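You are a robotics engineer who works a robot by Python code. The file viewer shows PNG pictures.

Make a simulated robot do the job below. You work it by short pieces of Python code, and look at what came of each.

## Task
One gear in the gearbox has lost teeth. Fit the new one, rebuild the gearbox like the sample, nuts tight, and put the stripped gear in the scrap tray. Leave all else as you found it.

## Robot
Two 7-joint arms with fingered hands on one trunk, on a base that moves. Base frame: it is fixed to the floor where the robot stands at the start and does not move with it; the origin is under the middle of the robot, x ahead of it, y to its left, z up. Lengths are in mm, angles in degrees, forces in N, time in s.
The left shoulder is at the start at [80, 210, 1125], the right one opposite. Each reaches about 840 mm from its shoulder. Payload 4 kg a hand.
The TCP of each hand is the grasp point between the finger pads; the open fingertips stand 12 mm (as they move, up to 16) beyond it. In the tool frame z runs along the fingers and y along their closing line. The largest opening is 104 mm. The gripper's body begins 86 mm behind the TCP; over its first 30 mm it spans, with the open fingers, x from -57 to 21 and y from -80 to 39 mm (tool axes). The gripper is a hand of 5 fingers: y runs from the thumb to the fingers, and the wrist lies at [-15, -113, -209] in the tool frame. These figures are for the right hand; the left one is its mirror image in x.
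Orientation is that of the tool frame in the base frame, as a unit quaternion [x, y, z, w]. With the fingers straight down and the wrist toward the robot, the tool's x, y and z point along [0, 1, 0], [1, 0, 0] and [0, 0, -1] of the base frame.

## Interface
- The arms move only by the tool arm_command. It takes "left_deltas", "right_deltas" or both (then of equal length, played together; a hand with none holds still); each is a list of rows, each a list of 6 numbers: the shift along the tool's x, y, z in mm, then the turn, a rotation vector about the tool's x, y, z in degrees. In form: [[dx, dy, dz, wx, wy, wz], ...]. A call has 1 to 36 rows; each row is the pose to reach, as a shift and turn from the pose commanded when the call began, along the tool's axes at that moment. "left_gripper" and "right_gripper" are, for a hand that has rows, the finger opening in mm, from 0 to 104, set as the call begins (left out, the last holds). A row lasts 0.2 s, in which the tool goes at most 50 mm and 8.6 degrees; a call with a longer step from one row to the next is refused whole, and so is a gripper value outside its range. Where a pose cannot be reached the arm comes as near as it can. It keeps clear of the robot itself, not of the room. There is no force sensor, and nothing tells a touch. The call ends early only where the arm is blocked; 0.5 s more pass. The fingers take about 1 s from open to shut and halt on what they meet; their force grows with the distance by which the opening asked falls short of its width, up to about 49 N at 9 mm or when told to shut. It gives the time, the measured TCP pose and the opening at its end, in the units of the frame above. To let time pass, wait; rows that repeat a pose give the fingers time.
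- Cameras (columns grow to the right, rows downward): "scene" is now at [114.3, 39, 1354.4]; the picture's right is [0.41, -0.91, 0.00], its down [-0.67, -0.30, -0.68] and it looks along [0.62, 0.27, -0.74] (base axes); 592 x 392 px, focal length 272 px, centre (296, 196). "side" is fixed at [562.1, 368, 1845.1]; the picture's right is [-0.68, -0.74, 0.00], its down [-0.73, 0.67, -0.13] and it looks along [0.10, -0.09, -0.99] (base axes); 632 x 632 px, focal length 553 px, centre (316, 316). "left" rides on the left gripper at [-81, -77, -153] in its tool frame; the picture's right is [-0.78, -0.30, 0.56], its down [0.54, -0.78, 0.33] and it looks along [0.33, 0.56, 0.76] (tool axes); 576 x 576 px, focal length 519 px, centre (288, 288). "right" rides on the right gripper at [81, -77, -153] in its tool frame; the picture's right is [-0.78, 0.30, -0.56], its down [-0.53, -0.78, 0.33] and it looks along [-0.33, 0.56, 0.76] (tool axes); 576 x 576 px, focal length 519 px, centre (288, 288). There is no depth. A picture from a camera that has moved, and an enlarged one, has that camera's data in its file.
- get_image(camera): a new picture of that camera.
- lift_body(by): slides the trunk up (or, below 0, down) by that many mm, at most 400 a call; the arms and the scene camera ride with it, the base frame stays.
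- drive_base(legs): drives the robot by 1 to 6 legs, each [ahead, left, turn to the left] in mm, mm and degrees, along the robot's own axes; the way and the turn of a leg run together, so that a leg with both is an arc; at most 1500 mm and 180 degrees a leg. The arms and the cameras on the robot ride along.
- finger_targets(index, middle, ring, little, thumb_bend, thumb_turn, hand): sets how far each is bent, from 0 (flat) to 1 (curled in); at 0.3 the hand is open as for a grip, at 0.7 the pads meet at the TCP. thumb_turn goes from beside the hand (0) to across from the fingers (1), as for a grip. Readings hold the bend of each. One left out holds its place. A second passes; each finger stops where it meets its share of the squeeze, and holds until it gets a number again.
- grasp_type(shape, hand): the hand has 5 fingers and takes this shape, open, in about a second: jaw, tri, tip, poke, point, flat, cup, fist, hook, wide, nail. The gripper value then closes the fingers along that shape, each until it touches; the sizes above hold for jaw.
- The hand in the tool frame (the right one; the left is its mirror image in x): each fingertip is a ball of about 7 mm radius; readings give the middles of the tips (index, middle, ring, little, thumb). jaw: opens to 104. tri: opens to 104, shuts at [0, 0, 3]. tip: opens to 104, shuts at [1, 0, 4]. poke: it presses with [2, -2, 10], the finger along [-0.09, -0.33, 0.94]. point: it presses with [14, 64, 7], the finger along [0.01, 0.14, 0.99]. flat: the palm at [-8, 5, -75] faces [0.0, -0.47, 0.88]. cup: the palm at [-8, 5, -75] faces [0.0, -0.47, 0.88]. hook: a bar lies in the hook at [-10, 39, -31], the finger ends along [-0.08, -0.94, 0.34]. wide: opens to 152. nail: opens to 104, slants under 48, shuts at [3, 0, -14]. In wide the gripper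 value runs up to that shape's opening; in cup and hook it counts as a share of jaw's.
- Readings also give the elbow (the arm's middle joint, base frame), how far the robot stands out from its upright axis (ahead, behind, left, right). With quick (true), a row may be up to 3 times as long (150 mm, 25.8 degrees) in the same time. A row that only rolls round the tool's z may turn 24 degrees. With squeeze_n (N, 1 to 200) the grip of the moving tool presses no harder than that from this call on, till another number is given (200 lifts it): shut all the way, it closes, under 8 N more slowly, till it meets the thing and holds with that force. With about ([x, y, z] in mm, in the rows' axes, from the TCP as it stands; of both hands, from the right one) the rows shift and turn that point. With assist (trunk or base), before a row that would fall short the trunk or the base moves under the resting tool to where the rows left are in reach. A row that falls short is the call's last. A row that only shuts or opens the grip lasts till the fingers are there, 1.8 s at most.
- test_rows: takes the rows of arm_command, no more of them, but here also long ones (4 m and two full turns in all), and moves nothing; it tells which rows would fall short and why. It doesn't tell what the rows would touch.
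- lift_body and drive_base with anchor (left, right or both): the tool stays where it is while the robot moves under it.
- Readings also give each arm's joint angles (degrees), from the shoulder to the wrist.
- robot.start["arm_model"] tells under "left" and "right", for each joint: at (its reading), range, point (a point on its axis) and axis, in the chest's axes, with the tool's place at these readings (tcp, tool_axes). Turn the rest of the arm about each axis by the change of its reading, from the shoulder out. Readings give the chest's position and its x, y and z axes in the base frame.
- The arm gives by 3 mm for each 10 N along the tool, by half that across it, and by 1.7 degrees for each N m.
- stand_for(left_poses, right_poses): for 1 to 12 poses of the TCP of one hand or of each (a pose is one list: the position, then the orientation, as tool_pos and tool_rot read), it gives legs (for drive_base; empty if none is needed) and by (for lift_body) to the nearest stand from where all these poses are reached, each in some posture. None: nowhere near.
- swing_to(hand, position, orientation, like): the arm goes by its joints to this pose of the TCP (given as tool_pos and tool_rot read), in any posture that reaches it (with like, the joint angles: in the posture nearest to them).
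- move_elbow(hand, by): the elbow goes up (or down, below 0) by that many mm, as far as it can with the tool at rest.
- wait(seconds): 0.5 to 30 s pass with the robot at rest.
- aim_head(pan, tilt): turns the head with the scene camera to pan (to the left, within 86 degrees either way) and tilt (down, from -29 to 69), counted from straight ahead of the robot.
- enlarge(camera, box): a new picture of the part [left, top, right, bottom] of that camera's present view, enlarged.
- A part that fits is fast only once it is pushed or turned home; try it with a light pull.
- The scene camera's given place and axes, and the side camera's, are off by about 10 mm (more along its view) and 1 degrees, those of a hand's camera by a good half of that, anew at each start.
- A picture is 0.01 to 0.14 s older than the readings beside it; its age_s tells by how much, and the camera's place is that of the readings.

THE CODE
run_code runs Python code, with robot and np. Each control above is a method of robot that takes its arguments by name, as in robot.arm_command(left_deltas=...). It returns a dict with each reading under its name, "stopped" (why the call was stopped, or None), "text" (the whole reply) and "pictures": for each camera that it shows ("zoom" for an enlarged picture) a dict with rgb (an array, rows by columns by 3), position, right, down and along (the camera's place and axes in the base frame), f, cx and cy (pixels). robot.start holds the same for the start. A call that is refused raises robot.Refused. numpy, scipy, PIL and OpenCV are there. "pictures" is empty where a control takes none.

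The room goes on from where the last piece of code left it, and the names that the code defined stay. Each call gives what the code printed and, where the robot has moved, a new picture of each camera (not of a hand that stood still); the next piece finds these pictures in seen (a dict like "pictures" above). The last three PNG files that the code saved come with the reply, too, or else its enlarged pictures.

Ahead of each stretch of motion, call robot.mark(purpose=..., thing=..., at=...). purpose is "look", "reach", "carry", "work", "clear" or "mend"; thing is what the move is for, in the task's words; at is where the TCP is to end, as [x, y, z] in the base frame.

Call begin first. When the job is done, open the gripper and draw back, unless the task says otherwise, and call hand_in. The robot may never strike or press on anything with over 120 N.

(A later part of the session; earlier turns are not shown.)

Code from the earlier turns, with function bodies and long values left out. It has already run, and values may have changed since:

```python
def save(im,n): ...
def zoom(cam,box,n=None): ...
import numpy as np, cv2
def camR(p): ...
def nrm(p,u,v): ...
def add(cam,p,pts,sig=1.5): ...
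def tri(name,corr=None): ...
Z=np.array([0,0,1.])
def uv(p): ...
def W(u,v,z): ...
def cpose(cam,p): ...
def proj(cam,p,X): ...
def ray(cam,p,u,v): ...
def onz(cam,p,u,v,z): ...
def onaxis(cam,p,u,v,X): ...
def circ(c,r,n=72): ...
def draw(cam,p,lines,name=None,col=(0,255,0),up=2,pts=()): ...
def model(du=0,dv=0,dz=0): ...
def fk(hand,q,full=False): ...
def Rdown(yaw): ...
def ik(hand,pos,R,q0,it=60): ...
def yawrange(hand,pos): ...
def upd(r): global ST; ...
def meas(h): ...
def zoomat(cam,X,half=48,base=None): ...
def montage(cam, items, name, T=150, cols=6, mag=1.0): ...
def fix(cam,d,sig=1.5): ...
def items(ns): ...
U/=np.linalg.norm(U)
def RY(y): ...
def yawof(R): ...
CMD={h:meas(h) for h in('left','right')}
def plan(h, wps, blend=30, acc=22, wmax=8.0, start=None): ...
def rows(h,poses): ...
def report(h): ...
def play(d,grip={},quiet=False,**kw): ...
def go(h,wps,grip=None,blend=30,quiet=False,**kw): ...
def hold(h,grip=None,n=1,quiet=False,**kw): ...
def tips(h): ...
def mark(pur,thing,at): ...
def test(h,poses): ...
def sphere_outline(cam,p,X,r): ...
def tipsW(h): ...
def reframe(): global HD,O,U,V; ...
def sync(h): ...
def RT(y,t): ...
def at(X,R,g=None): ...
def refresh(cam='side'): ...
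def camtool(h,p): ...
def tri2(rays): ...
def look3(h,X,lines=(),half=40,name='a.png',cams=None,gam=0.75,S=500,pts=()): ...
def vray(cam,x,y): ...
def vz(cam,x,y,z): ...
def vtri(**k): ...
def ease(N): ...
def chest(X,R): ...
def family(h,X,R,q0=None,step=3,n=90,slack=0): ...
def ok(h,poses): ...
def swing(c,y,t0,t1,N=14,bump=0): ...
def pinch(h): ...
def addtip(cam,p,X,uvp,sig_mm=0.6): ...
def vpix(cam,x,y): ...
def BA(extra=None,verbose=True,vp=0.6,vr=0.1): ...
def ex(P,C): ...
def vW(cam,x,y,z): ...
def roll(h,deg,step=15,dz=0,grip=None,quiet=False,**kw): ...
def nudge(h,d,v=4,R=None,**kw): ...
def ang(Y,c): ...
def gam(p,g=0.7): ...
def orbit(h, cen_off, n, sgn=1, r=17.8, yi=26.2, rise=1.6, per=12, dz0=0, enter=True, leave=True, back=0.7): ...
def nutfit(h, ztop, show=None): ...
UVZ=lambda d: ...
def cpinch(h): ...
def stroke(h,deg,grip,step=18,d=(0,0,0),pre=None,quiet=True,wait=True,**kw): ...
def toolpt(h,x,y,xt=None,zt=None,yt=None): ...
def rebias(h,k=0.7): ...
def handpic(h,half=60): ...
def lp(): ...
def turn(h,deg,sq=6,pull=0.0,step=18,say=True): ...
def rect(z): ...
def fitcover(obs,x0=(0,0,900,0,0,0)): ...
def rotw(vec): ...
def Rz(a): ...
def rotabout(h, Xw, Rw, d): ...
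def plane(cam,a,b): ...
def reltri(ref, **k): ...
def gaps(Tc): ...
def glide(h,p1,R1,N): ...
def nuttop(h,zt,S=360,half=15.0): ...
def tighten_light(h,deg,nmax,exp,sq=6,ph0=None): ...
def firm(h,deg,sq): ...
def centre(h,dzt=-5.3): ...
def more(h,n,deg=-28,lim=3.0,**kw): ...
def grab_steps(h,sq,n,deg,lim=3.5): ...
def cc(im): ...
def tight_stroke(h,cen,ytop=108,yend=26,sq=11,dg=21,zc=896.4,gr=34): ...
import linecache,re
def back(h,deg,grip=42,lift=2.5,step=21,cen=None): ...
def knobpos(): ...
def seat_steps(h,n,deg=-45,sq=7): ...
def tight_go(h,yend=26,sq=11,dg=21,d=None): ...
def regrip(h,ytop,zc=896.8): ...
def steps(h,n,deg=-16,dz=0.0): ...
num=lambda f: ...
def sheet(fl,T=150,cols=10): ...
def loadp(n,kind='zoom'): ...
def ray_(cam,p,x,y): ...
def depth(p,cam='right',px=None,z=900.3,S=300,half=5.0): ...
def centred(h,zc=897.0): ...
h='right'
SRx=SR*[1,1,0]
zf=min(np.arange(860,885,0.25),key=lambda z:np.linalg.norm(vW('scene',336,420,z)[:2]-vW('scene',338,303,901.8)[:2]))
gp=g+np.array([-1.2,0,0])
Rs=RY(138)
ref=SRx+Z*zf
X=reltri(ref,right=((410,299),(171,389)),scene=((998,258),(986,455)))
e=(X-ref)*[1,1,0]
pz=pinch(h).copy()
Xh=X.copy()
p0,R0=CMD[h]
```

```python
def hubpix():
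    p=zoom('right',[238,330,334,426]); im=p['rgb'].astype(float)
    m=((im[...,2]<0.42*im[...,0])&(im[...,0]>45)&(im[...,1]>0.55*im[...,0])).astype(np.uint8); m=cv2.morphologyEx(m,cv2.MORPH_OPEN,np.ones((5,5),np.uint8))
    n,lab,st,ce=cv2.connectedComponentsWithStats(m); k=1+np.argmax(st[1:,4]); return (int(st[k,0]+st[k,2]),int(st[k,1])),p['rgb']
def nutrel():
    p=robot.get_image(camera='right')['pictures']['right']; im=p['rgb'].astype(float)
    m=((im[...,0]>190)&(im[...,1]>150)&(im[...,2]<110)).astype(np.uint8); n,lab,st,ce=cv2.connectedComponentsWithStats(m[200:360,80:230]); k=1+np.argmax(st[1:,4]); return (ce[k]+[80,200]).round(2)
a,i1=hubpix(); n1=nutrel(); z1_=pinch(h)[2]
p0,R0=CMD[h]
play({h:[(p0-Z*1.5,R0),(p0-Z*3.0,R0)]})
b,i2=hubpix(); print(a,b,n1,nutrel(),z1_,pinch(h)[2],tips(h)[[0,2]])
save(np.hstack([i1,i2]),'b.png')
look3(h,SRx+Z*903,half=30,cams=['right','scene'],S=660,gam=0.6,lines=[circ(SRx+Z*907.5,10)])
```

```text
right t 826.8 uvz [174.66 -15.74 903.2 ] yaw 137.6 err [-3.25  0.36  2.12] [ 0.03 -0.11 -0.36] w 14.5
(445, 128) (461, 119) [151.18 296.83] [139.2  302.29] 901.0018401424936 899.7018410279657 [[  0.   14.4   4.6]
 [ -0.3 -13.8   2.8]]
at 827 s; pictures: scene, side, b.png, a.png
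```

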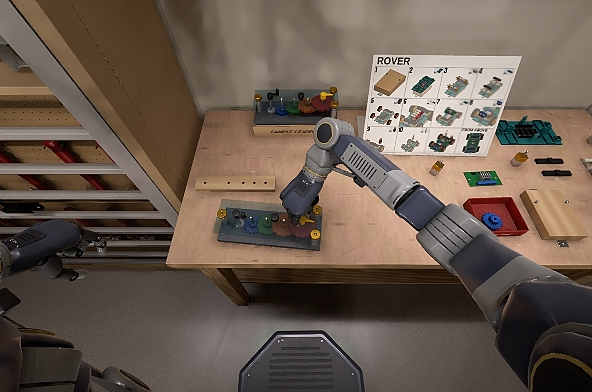

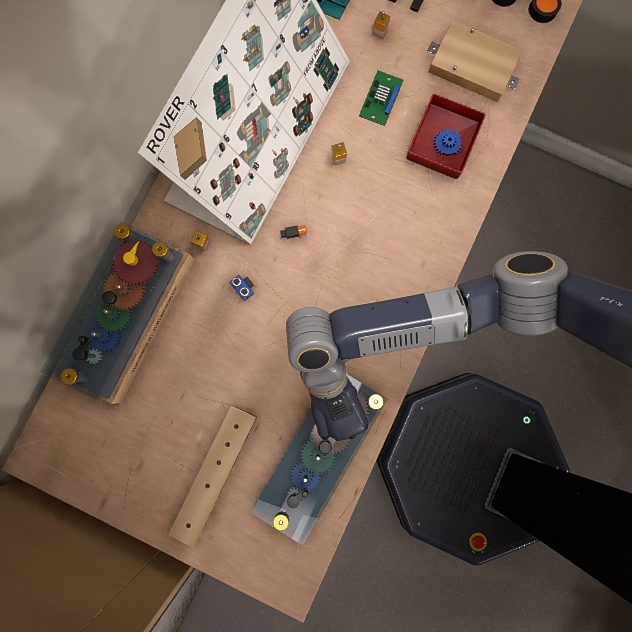

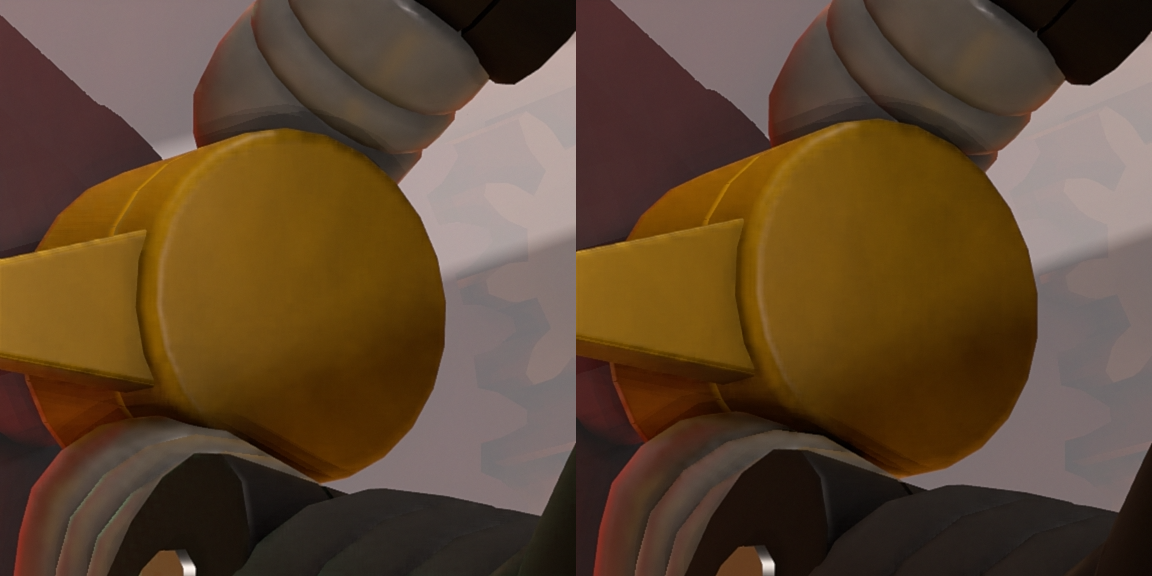

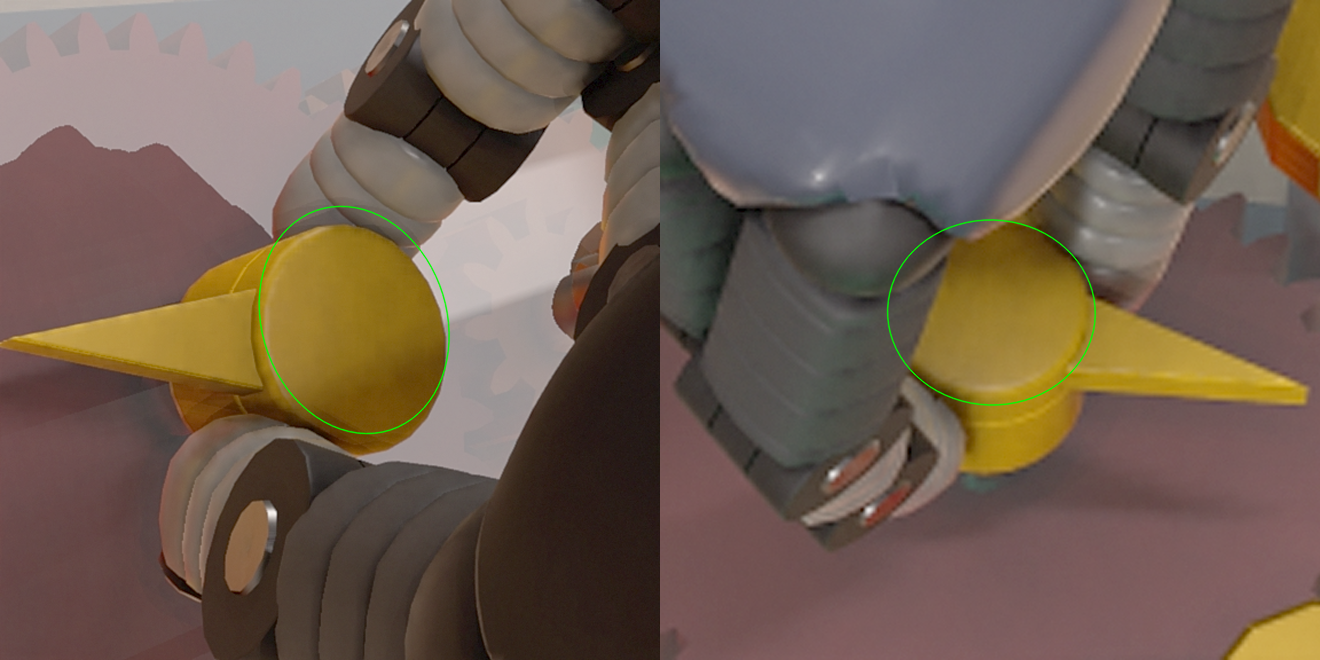

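```python
IM=[]
for n in (6,14,19,27,49,61,101,118):
    p=loadp(n); print(n,uv(np.array(p['position'])).round(0),p['f'],p['rgb'].shape); a=cv2.resize(p['rgb'],(576,int(576*p['rgb'].shape[0]/p['rgb'].shape[1]))); a=np.pad(a,((0,576-a.shape[0]),(0,0),(0,0))); IM.append(a)
save(np.vstack([np.hstack(IM[:4]),np.hstack(IM[4:])]),'a.png')
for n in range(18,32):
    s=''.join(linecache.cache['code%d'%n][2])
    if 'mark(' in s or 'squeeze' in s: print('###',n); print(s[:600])
```

```text
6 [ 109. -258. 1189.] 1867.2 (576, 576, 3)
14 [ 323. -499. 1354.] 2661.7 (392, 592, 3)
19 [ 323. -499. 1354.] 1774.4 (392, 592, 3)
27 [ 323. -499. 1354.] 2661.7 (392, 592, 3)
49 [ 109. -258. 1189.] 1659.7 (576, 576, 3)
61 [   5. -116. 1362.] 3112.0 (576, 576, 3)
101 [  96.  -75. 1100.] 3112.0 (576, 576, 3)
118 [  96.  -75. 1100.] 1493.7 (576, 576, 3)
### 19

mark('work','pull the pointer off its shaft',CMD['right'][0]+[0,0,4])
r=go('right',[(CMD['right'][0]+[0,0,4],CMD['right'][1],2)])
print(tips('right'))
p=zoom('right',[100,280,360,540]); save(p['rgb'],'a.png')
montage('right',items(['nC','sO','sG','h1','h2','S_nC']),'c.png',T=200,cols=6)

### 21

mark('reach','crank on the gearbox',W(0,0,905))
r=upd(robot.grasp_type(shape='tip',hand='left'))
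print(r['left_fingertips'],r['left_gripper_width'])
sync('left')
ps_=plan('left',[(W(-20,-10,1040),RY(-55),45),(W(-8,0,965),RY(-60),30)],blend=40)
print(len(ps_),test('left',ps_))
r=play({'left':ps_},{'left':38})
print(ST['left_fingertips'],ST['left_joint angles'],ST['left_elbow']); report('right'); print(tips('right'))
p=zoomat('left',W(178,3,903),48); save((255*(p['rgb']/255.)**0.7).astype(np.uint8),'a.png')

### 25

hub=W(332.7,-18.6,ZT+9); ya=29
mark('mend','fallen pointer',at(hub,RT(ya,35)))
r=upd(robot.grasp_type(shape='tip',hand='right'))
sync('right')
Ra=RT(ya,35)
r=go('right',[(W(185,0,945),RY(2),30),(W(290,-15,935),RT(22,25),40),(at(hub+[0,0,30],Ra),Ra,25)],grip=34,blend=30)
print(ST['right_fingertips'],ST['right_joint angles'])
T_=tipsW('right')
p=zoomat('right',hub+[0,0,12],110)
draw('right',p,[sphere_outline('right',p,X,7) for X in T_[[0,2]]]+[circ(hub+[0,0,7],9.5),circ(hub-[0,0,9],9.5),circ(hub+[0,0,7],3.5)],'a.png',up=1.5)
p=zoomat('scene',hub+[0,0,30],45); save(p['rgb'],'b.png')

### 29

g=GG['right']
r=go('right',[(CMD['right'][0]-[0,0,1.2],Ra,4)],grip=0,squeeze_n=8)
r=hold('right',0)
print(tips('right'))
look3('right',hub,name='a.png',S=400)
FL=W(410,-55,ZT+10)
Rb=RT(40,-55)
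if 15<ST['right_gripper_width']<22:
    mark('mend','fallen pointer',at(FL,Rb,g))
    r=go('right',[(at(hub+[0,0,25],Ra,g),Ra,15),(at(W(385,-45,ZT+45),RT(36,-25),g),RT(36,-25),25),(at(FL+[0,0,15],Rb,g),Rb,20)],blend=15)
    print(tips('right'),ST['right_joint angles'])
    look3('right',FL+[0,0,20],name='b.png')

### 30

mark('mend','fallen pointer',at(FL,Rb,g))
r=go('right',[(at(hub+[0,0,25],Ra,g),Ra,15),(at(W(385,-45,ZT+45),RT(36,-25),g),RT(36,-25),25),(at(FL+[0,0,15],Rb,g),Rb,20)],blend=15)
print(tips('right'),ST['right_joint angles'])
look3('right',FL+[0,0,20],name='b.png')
at 827 s; pictures: none, as the robot has not moved
```

View /workdir/runs/start0/a.png

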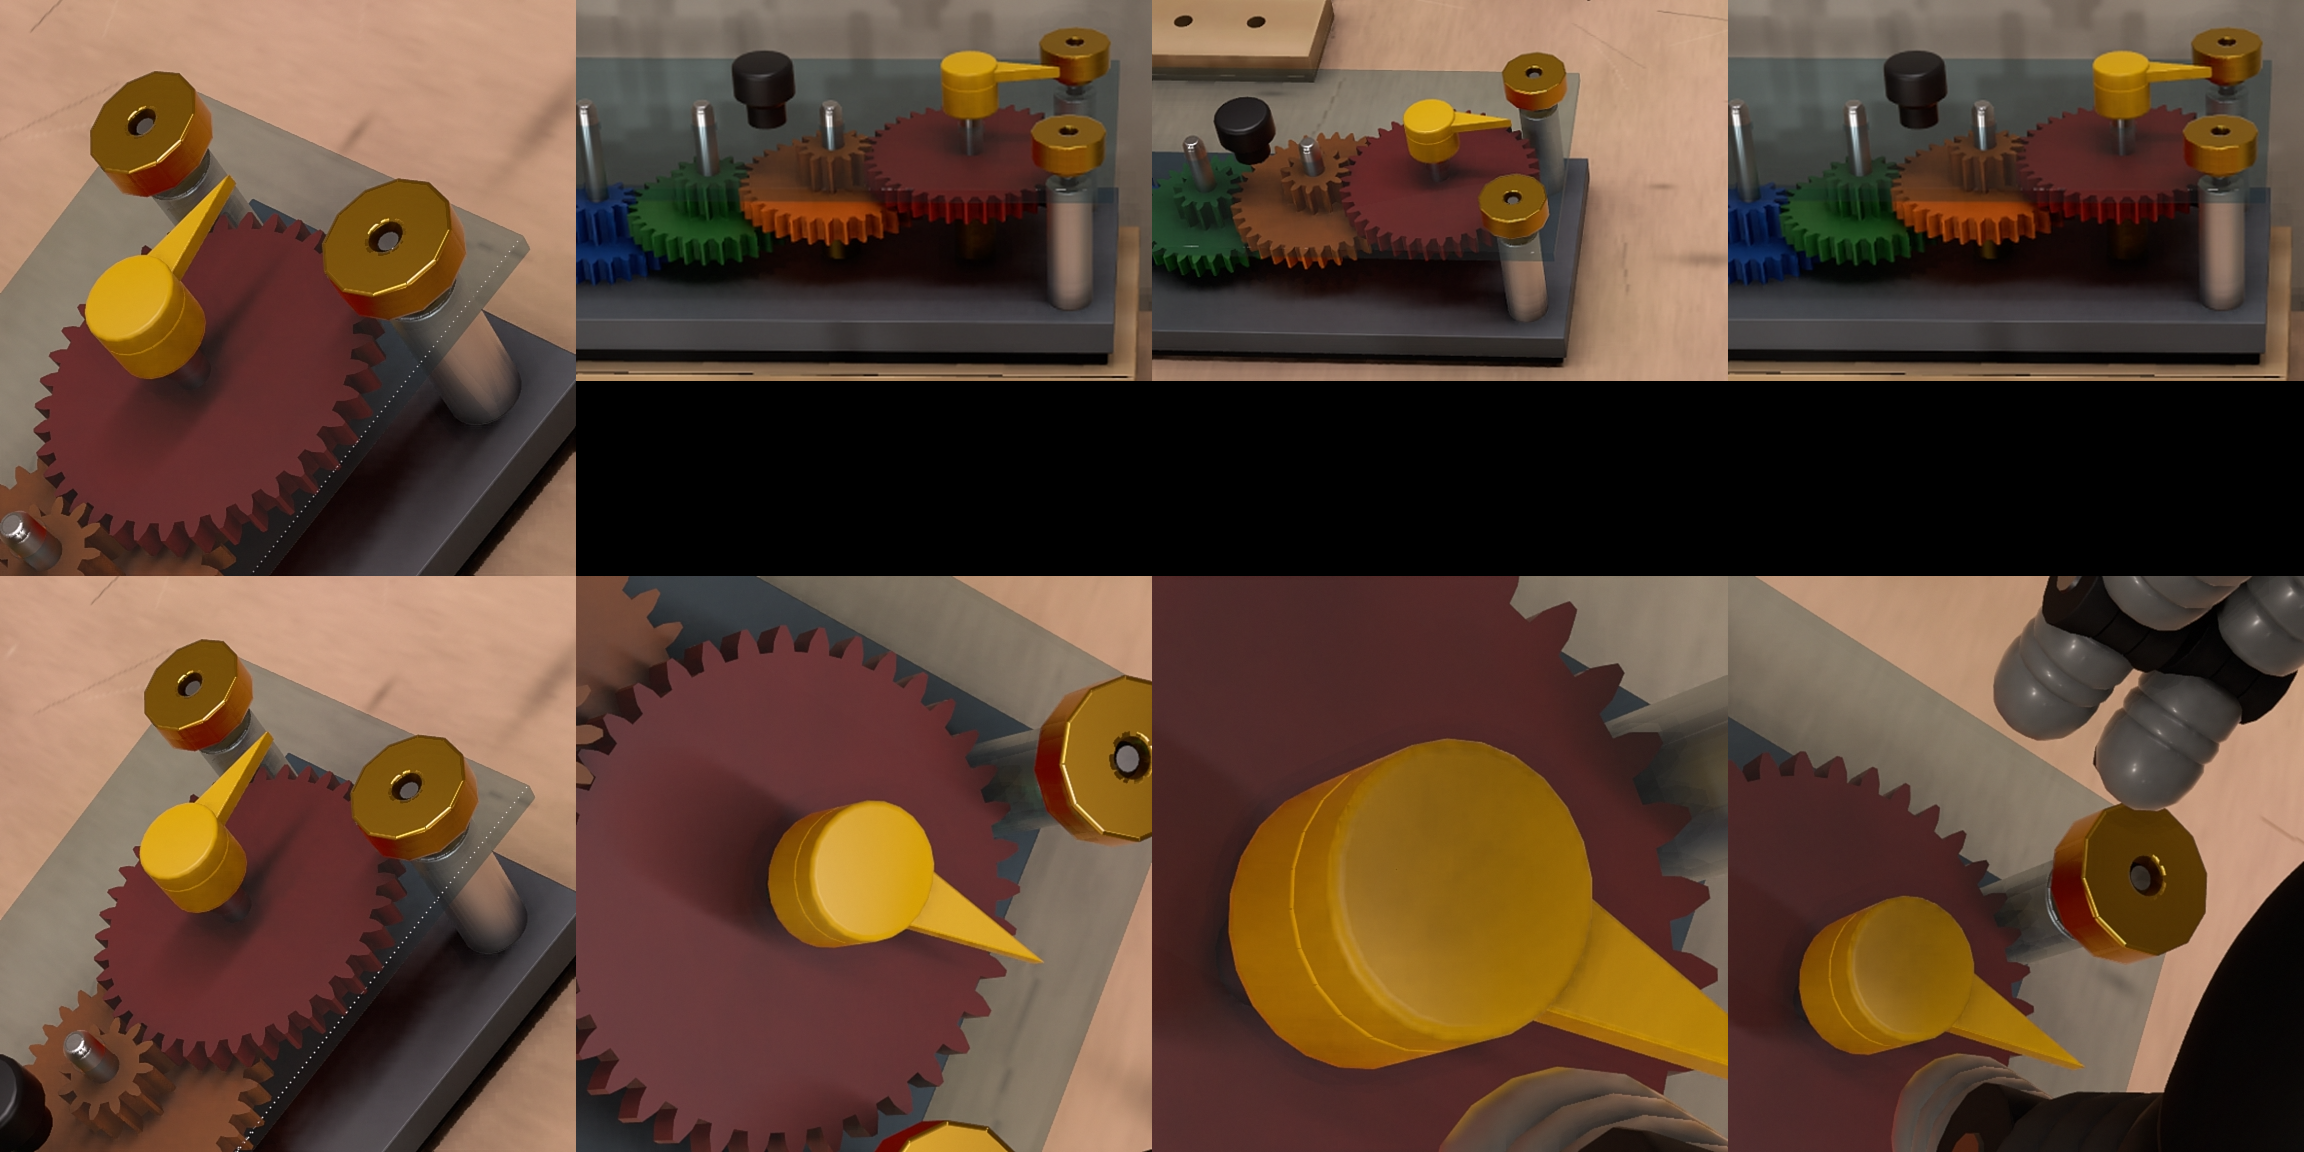

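```python
def fitcirc(cam,p,px,R,z,sg=None,mask=None,rad=1.5):
    # edge fit of a horizontal circle, returns the ray through its centre
    o,d=ray_(cam,p,*px); return o,d
def relz(views):
    # views: (cam,p,hub px,nutB px,nutC px)
    H=tri2([ray_(c,p,*a) for c,p,a,b,c_ in views])[0]; B=tri2([ray_(c,p,*b) for c,p,a,b,c_ in views])[0]; Cc=tri2([ray_(c,p,*c_) for c,p,a,b,c_ in views])[0]
    M=0.5*(B+Cc); print('hub-mid',UVZ(H-M),'B-C',UVZ(B-Cc),uv(H)); return H
p6=loadp(6); p19=loadp(19); s19=592/576
relz([('left',p6,(129.5,298),(146,122),(388,238)),('scene',p19,(277*s19,116.5*s19),(382*s19,74*s19),(361.5*s19,199*s19))])
look3(h,W(196,-19,903),half=52,cams=['right','scene'],S=900,gam=0.7)
```

```text
hub-mid [-36.34   0.49   7.92] B-C [-0.47 70.83  1.28] [176.03   2.8  906.62]
at 827 s; pictures: a.png
```

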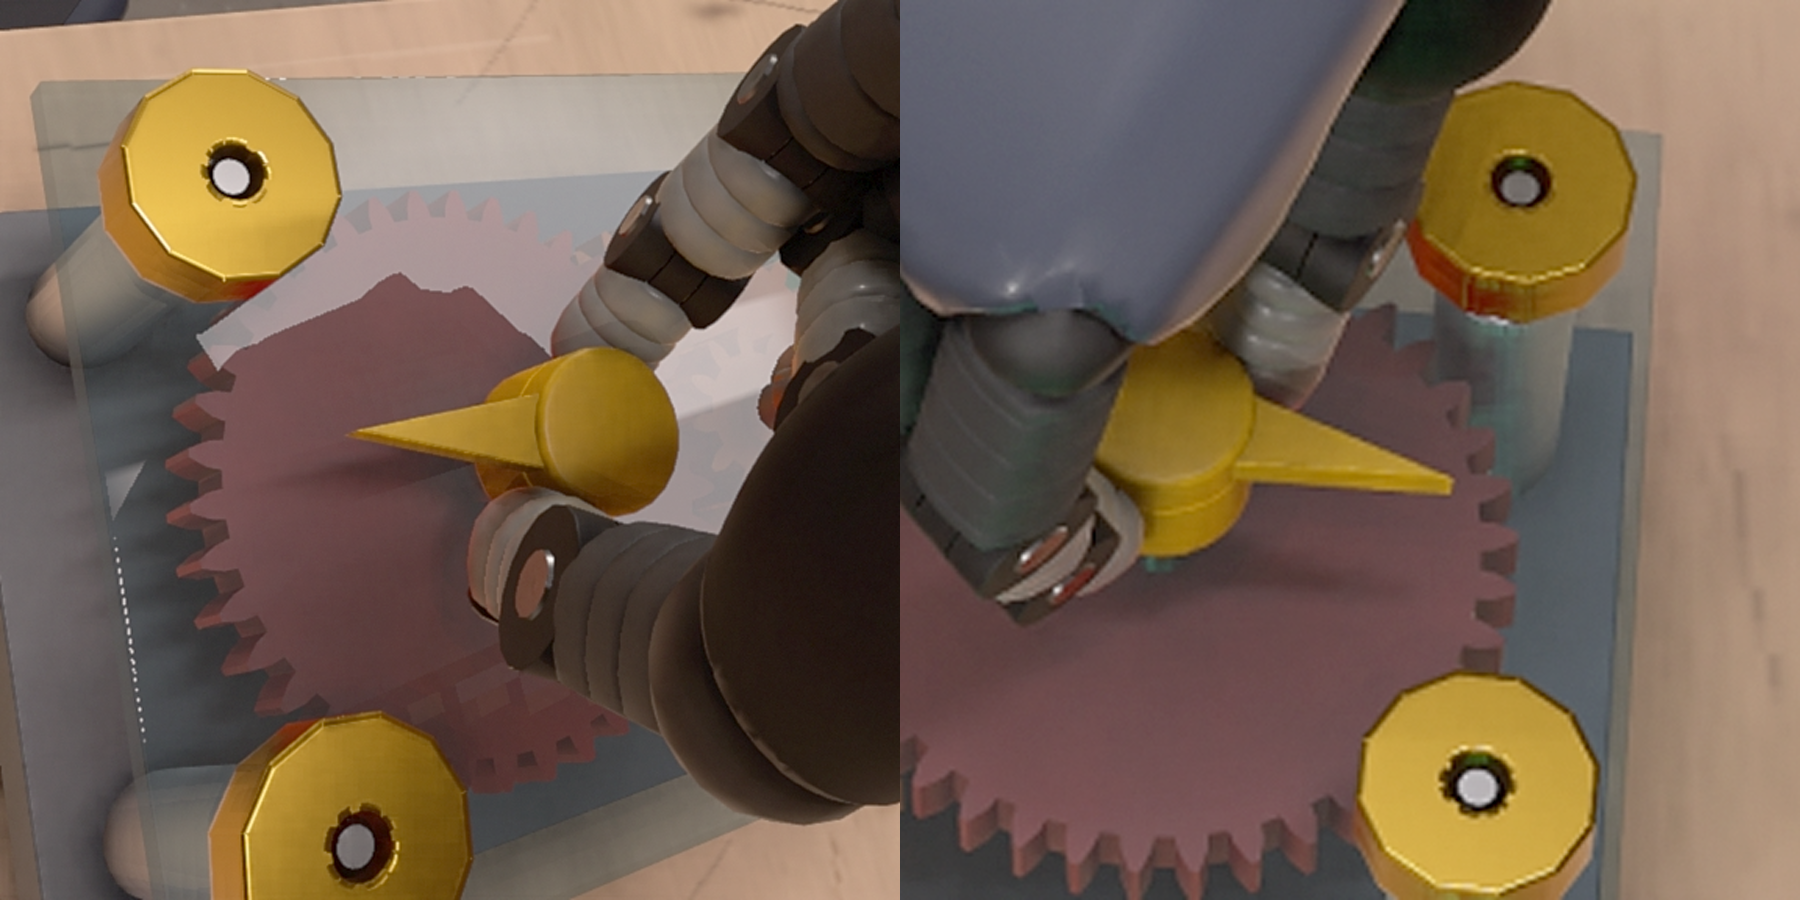

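```python
H=vtri(right=(607,431),scene=(1163,403)); B_=vtri(right=(362,846),scene=(1522,181)); C_=vtri(right=(236,173),scene=(1478,783))
print(UVZ(H-0.5*(B_+C_)),UVZ(B_-C_))
```

```text
tri [175.98 -15.48 905.22] [0.26, 0.26]
tri [215.79  17.11 896.63] [0.03, 0.03]
tri [209.22 -56.04 897.46] [0.36, 0.36]
[-36.53   3.98   8.17] [ 6.57 73.15 -0.83]
at 827 s; pictures: none, as the robot has not moved
```

```python
def snap():
    return zoom('right',[70,250,340,520])['rgb']
s0=snap(); p0,R0=CMD[h]
play({h:[(p0-Z*1.3,R0),(p0-Z*2.6,R0)]}); print(uv(pinch(h)),tips(h)[[0,2]],hubpix()[0])
s1=snap(); save(np.hstack([s0,s1]),'b.png')
look3(h,W(196,-19,903),half=52,cams=['right','scene'],S=900,gam=0.7)
```

```text
right t 827.6 uvz [174.85 -14.42 900.9 ] yaw 137.7 err [-3.06  1.68  2.42] [-0.11 -0.03 -0.27] w 14.9
[175.77 -14.31 897.4 ] [[ -0.7  14.1   3.5]
 [ -0.3 -13.8   2.8]] (470, 109)
at 828 s; pictures: scene, side, b.png, a.png
```

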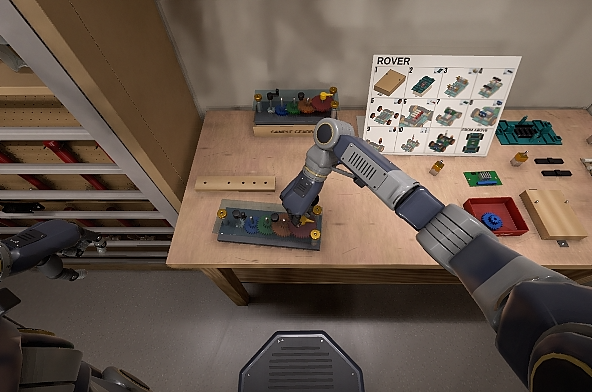

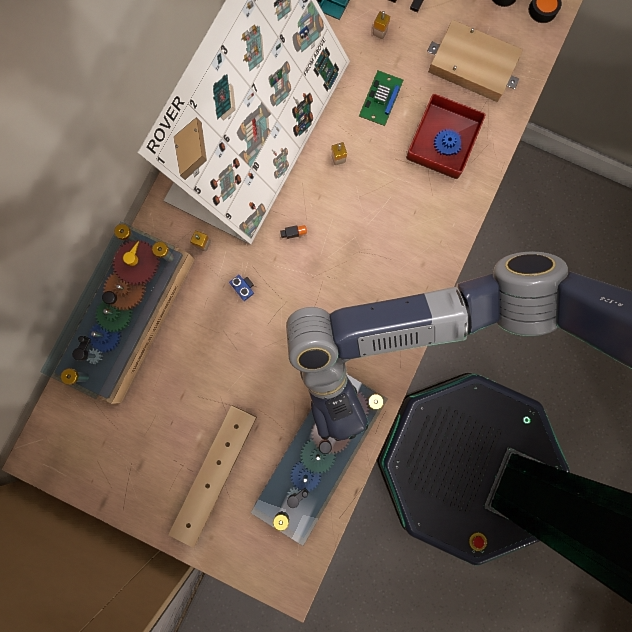

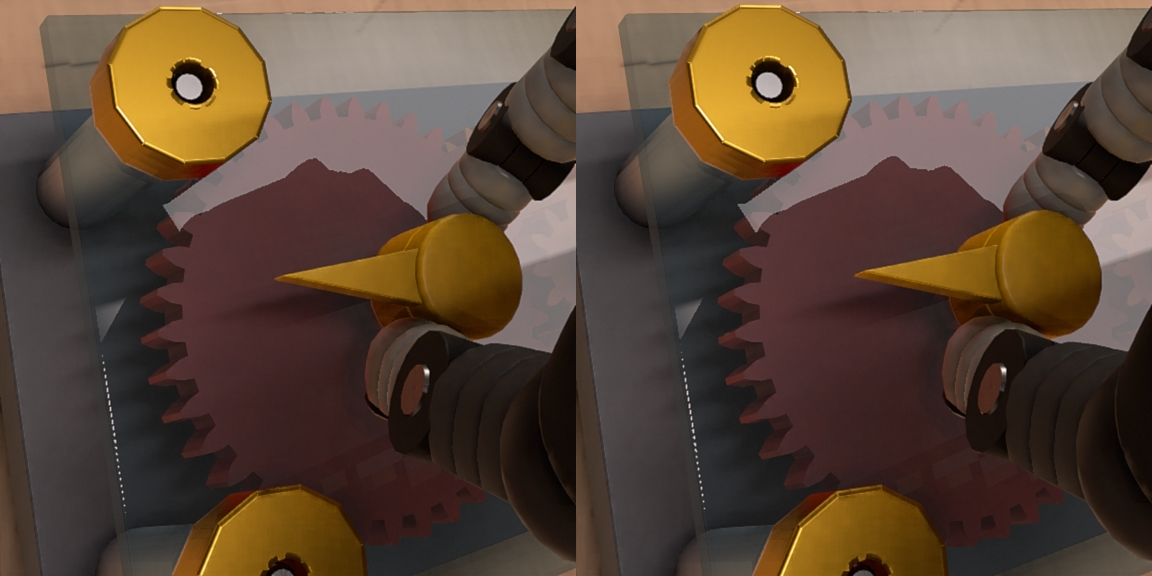

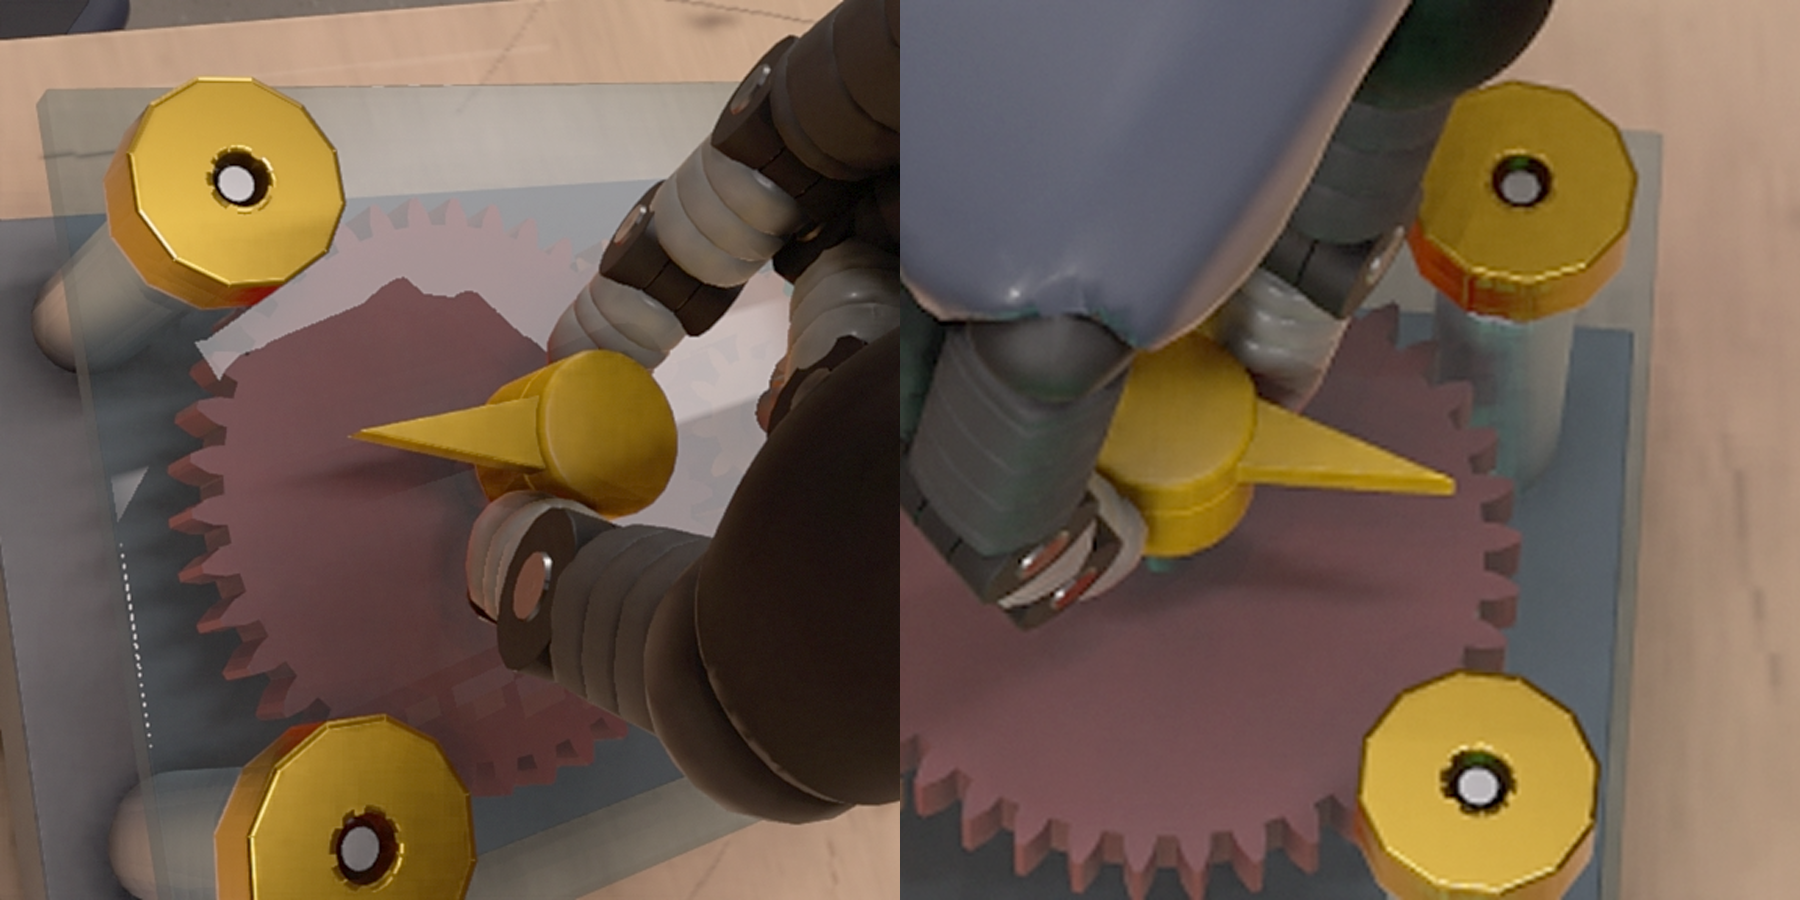

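```python
mark('work','pointer (light pull to try it)',CMD[h][0]+Z*6.6)
sc0=zoomat('scene',W(190,-19,890),50)
p0,R0=CMD[h]
play({h:[(p0+Z*2.5,R0),(p0+Z*5,R0),(p0+Z*6.8,R0)]}); print(uv(pinch(h)),tips(h)[[0,2]],hubpix()[0])
s2=snap(); save(np.hstack([s1,s2]),'b.png')
look3(h,W(196,-19,903),half=52,cams=['right','scene'],S=900,gam=0.7)
```

```text
right t 828.3 uvz [176.59 -16.28 904.9 ] yaw 137.7 err [-1.32 -0.19 -0.38] [ 0.03 -0.11 -0.27] w 14.4
[177.51 -16.17 901.4 ] [[ -0.3  15.4   4.1]
 [ -0.3 -13.8   2.8]] (462, 105)
at 828 s; pictures: scene, right, side, b.png, a.png
```

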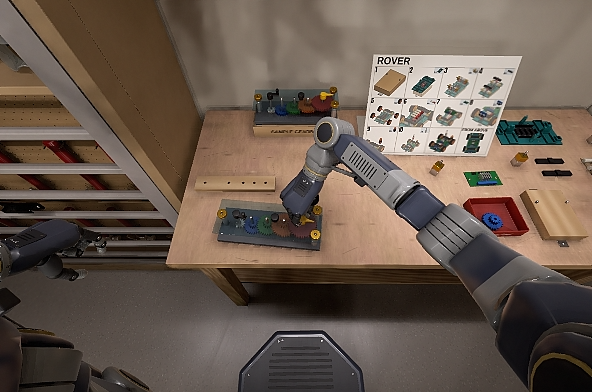

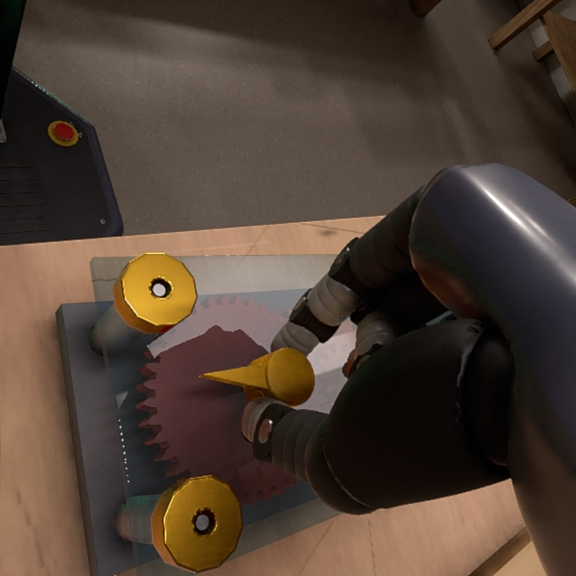

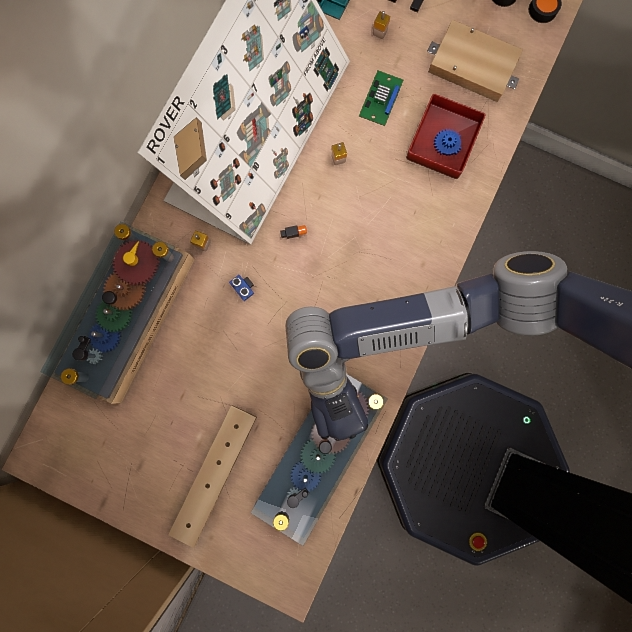

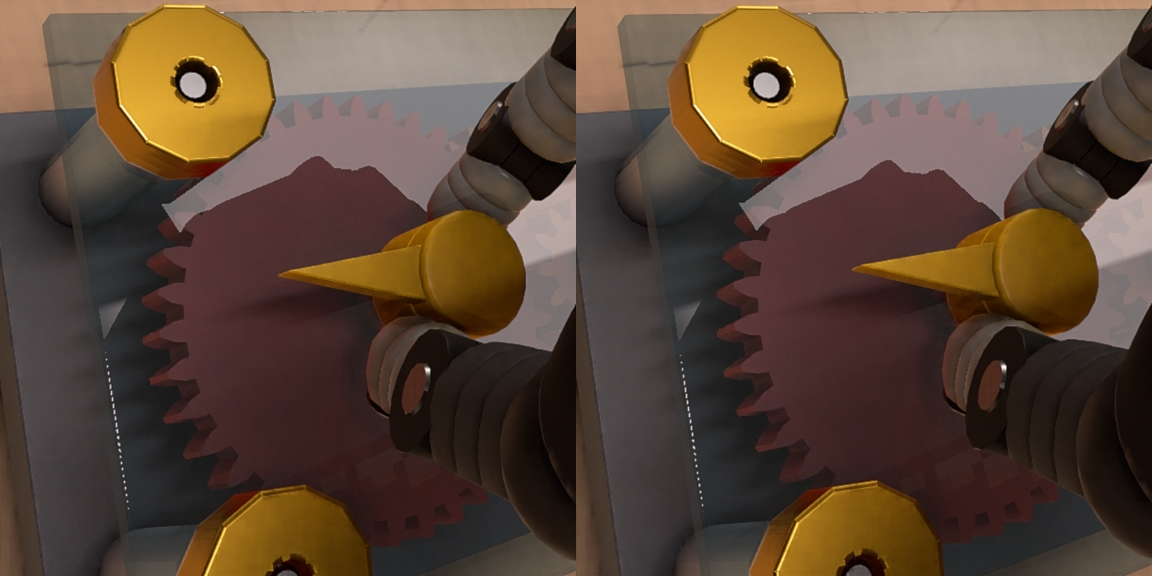

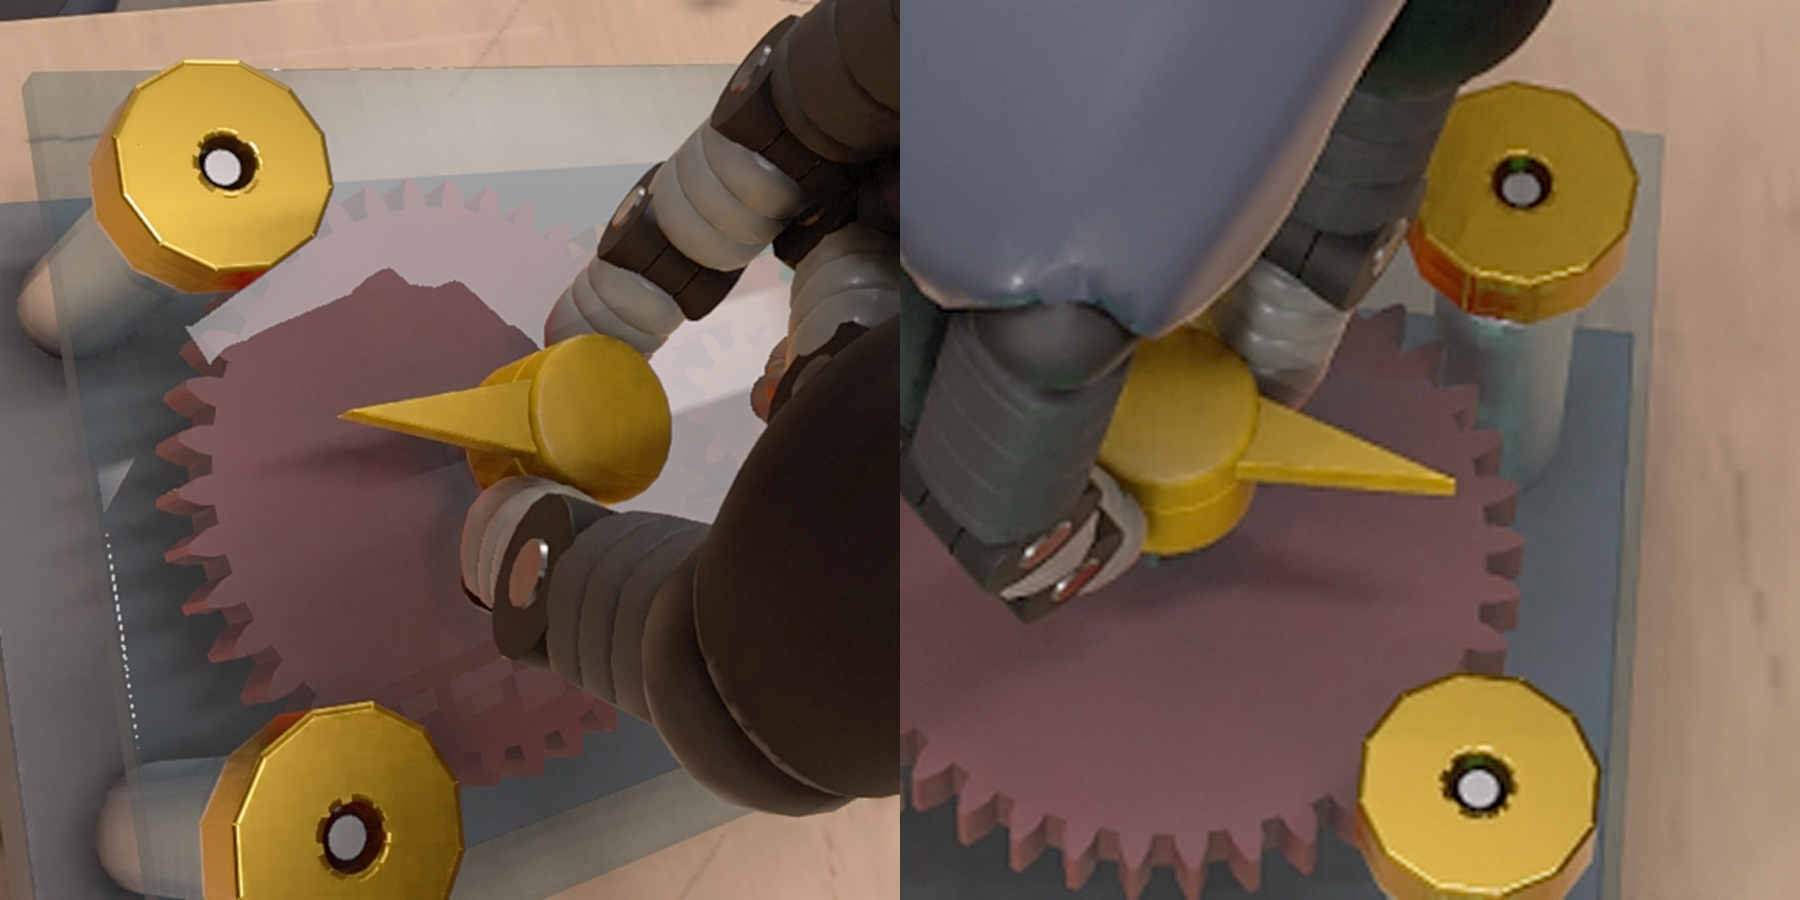

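```python
sc1=zoomat('scene',W(190,-19,890),50)
p0,R0=CMD[h]
play({h:[(p0+Z*1.3,R0),(p0+Z*2.5,R0)]}); print(uv(pinch(h)),tips(h)[[0,2]],hubpix()[0])
s3=snap(); save(np.hstack([s2,s3]),'b.png')
look3(h,W(196,-19,903),half=52,cams=['right','scene'],S=900,gam=0.7)
```

```text
right t 829.0 uvz [176.87 -16.39 908.6 ] yaw 137.7 err [-1.04 -0.29  0.82] [-0.06 -0.25 -0.27] w 14.2
[177.8  -16.28 905.1 ] [[ -0.3  15.4   4.1]
 [ -0.3 -13.8   2.8]] (463, 108)
at 829 s; pictures: scene, right, side, b.png, a.png
```

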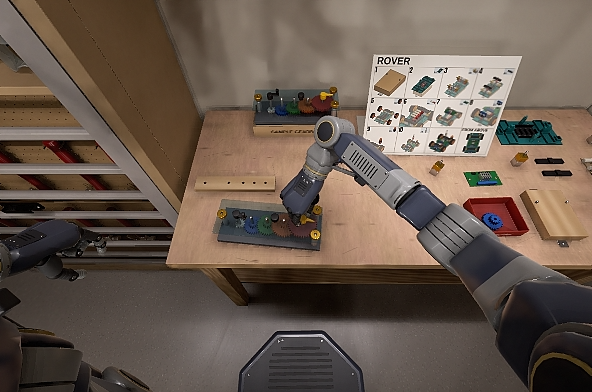

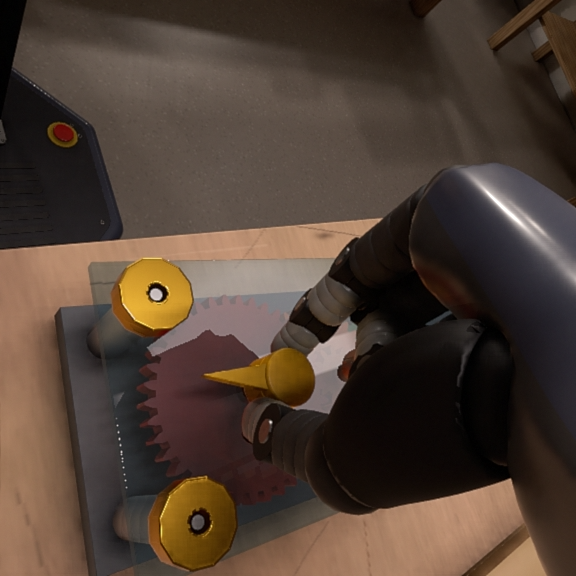

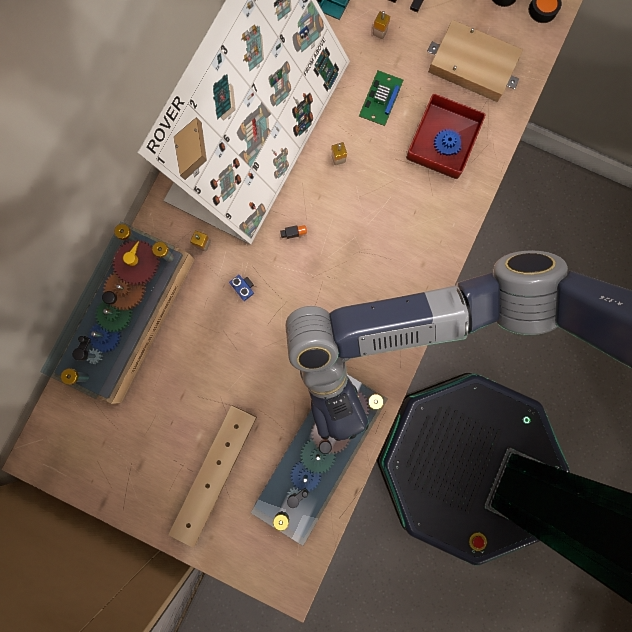

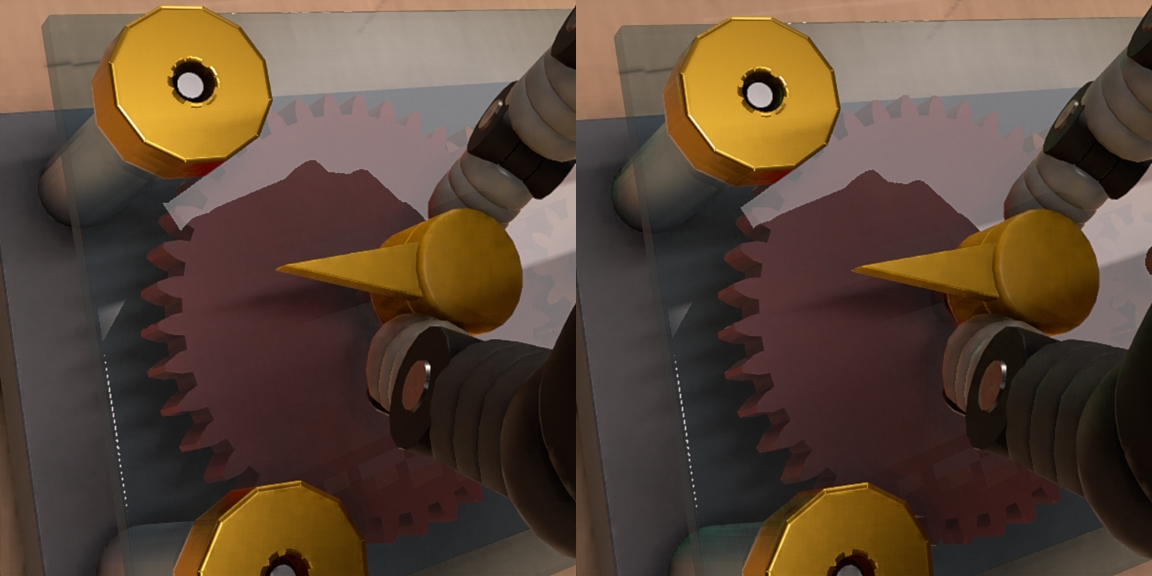

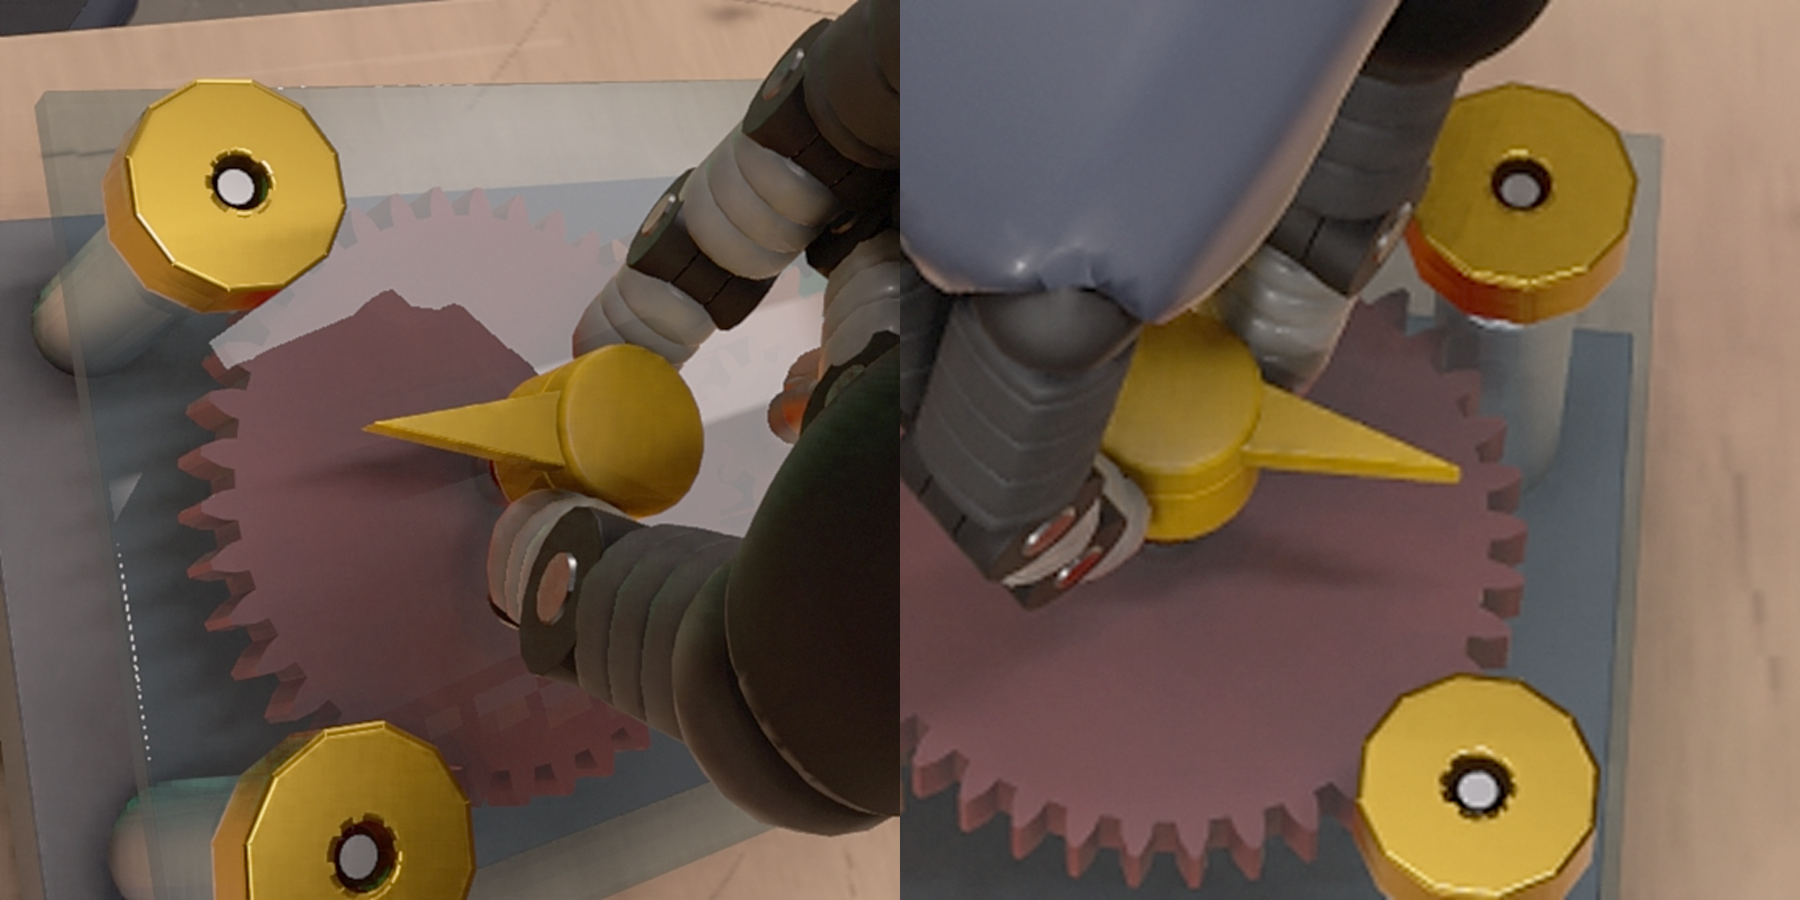

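```python
mark('work','pointer (set down again)',CMD[h][0]-Z*4.5)
p0,R0=CMD[h]
play({h:[(p0-Z*1.6,R0),(p0-Z*3.2,R0),(p0-Z*4.6,R0)]}); print(uv(pinch(h)),tips(h)[[0,2]],hubpix()[0])
look3(h,W(196,-19,903),half=52,cams=['right','scene'],S=900,gam=0.7)
```

```text
right t 829.8 uvz [174.95 -15.53 903.8 ] yaw 137.6 err [-2.96  0.56  0.62] [ 0.03 -0.11 -0.36] w 14.5
[175.87 -15.42 900.3 ] [[ -0.3  15.4   4.1]
 [  1.5 -14.5   3.1]] (459, 104)
at 830 s; pictures: scene, right, side, a.png
```

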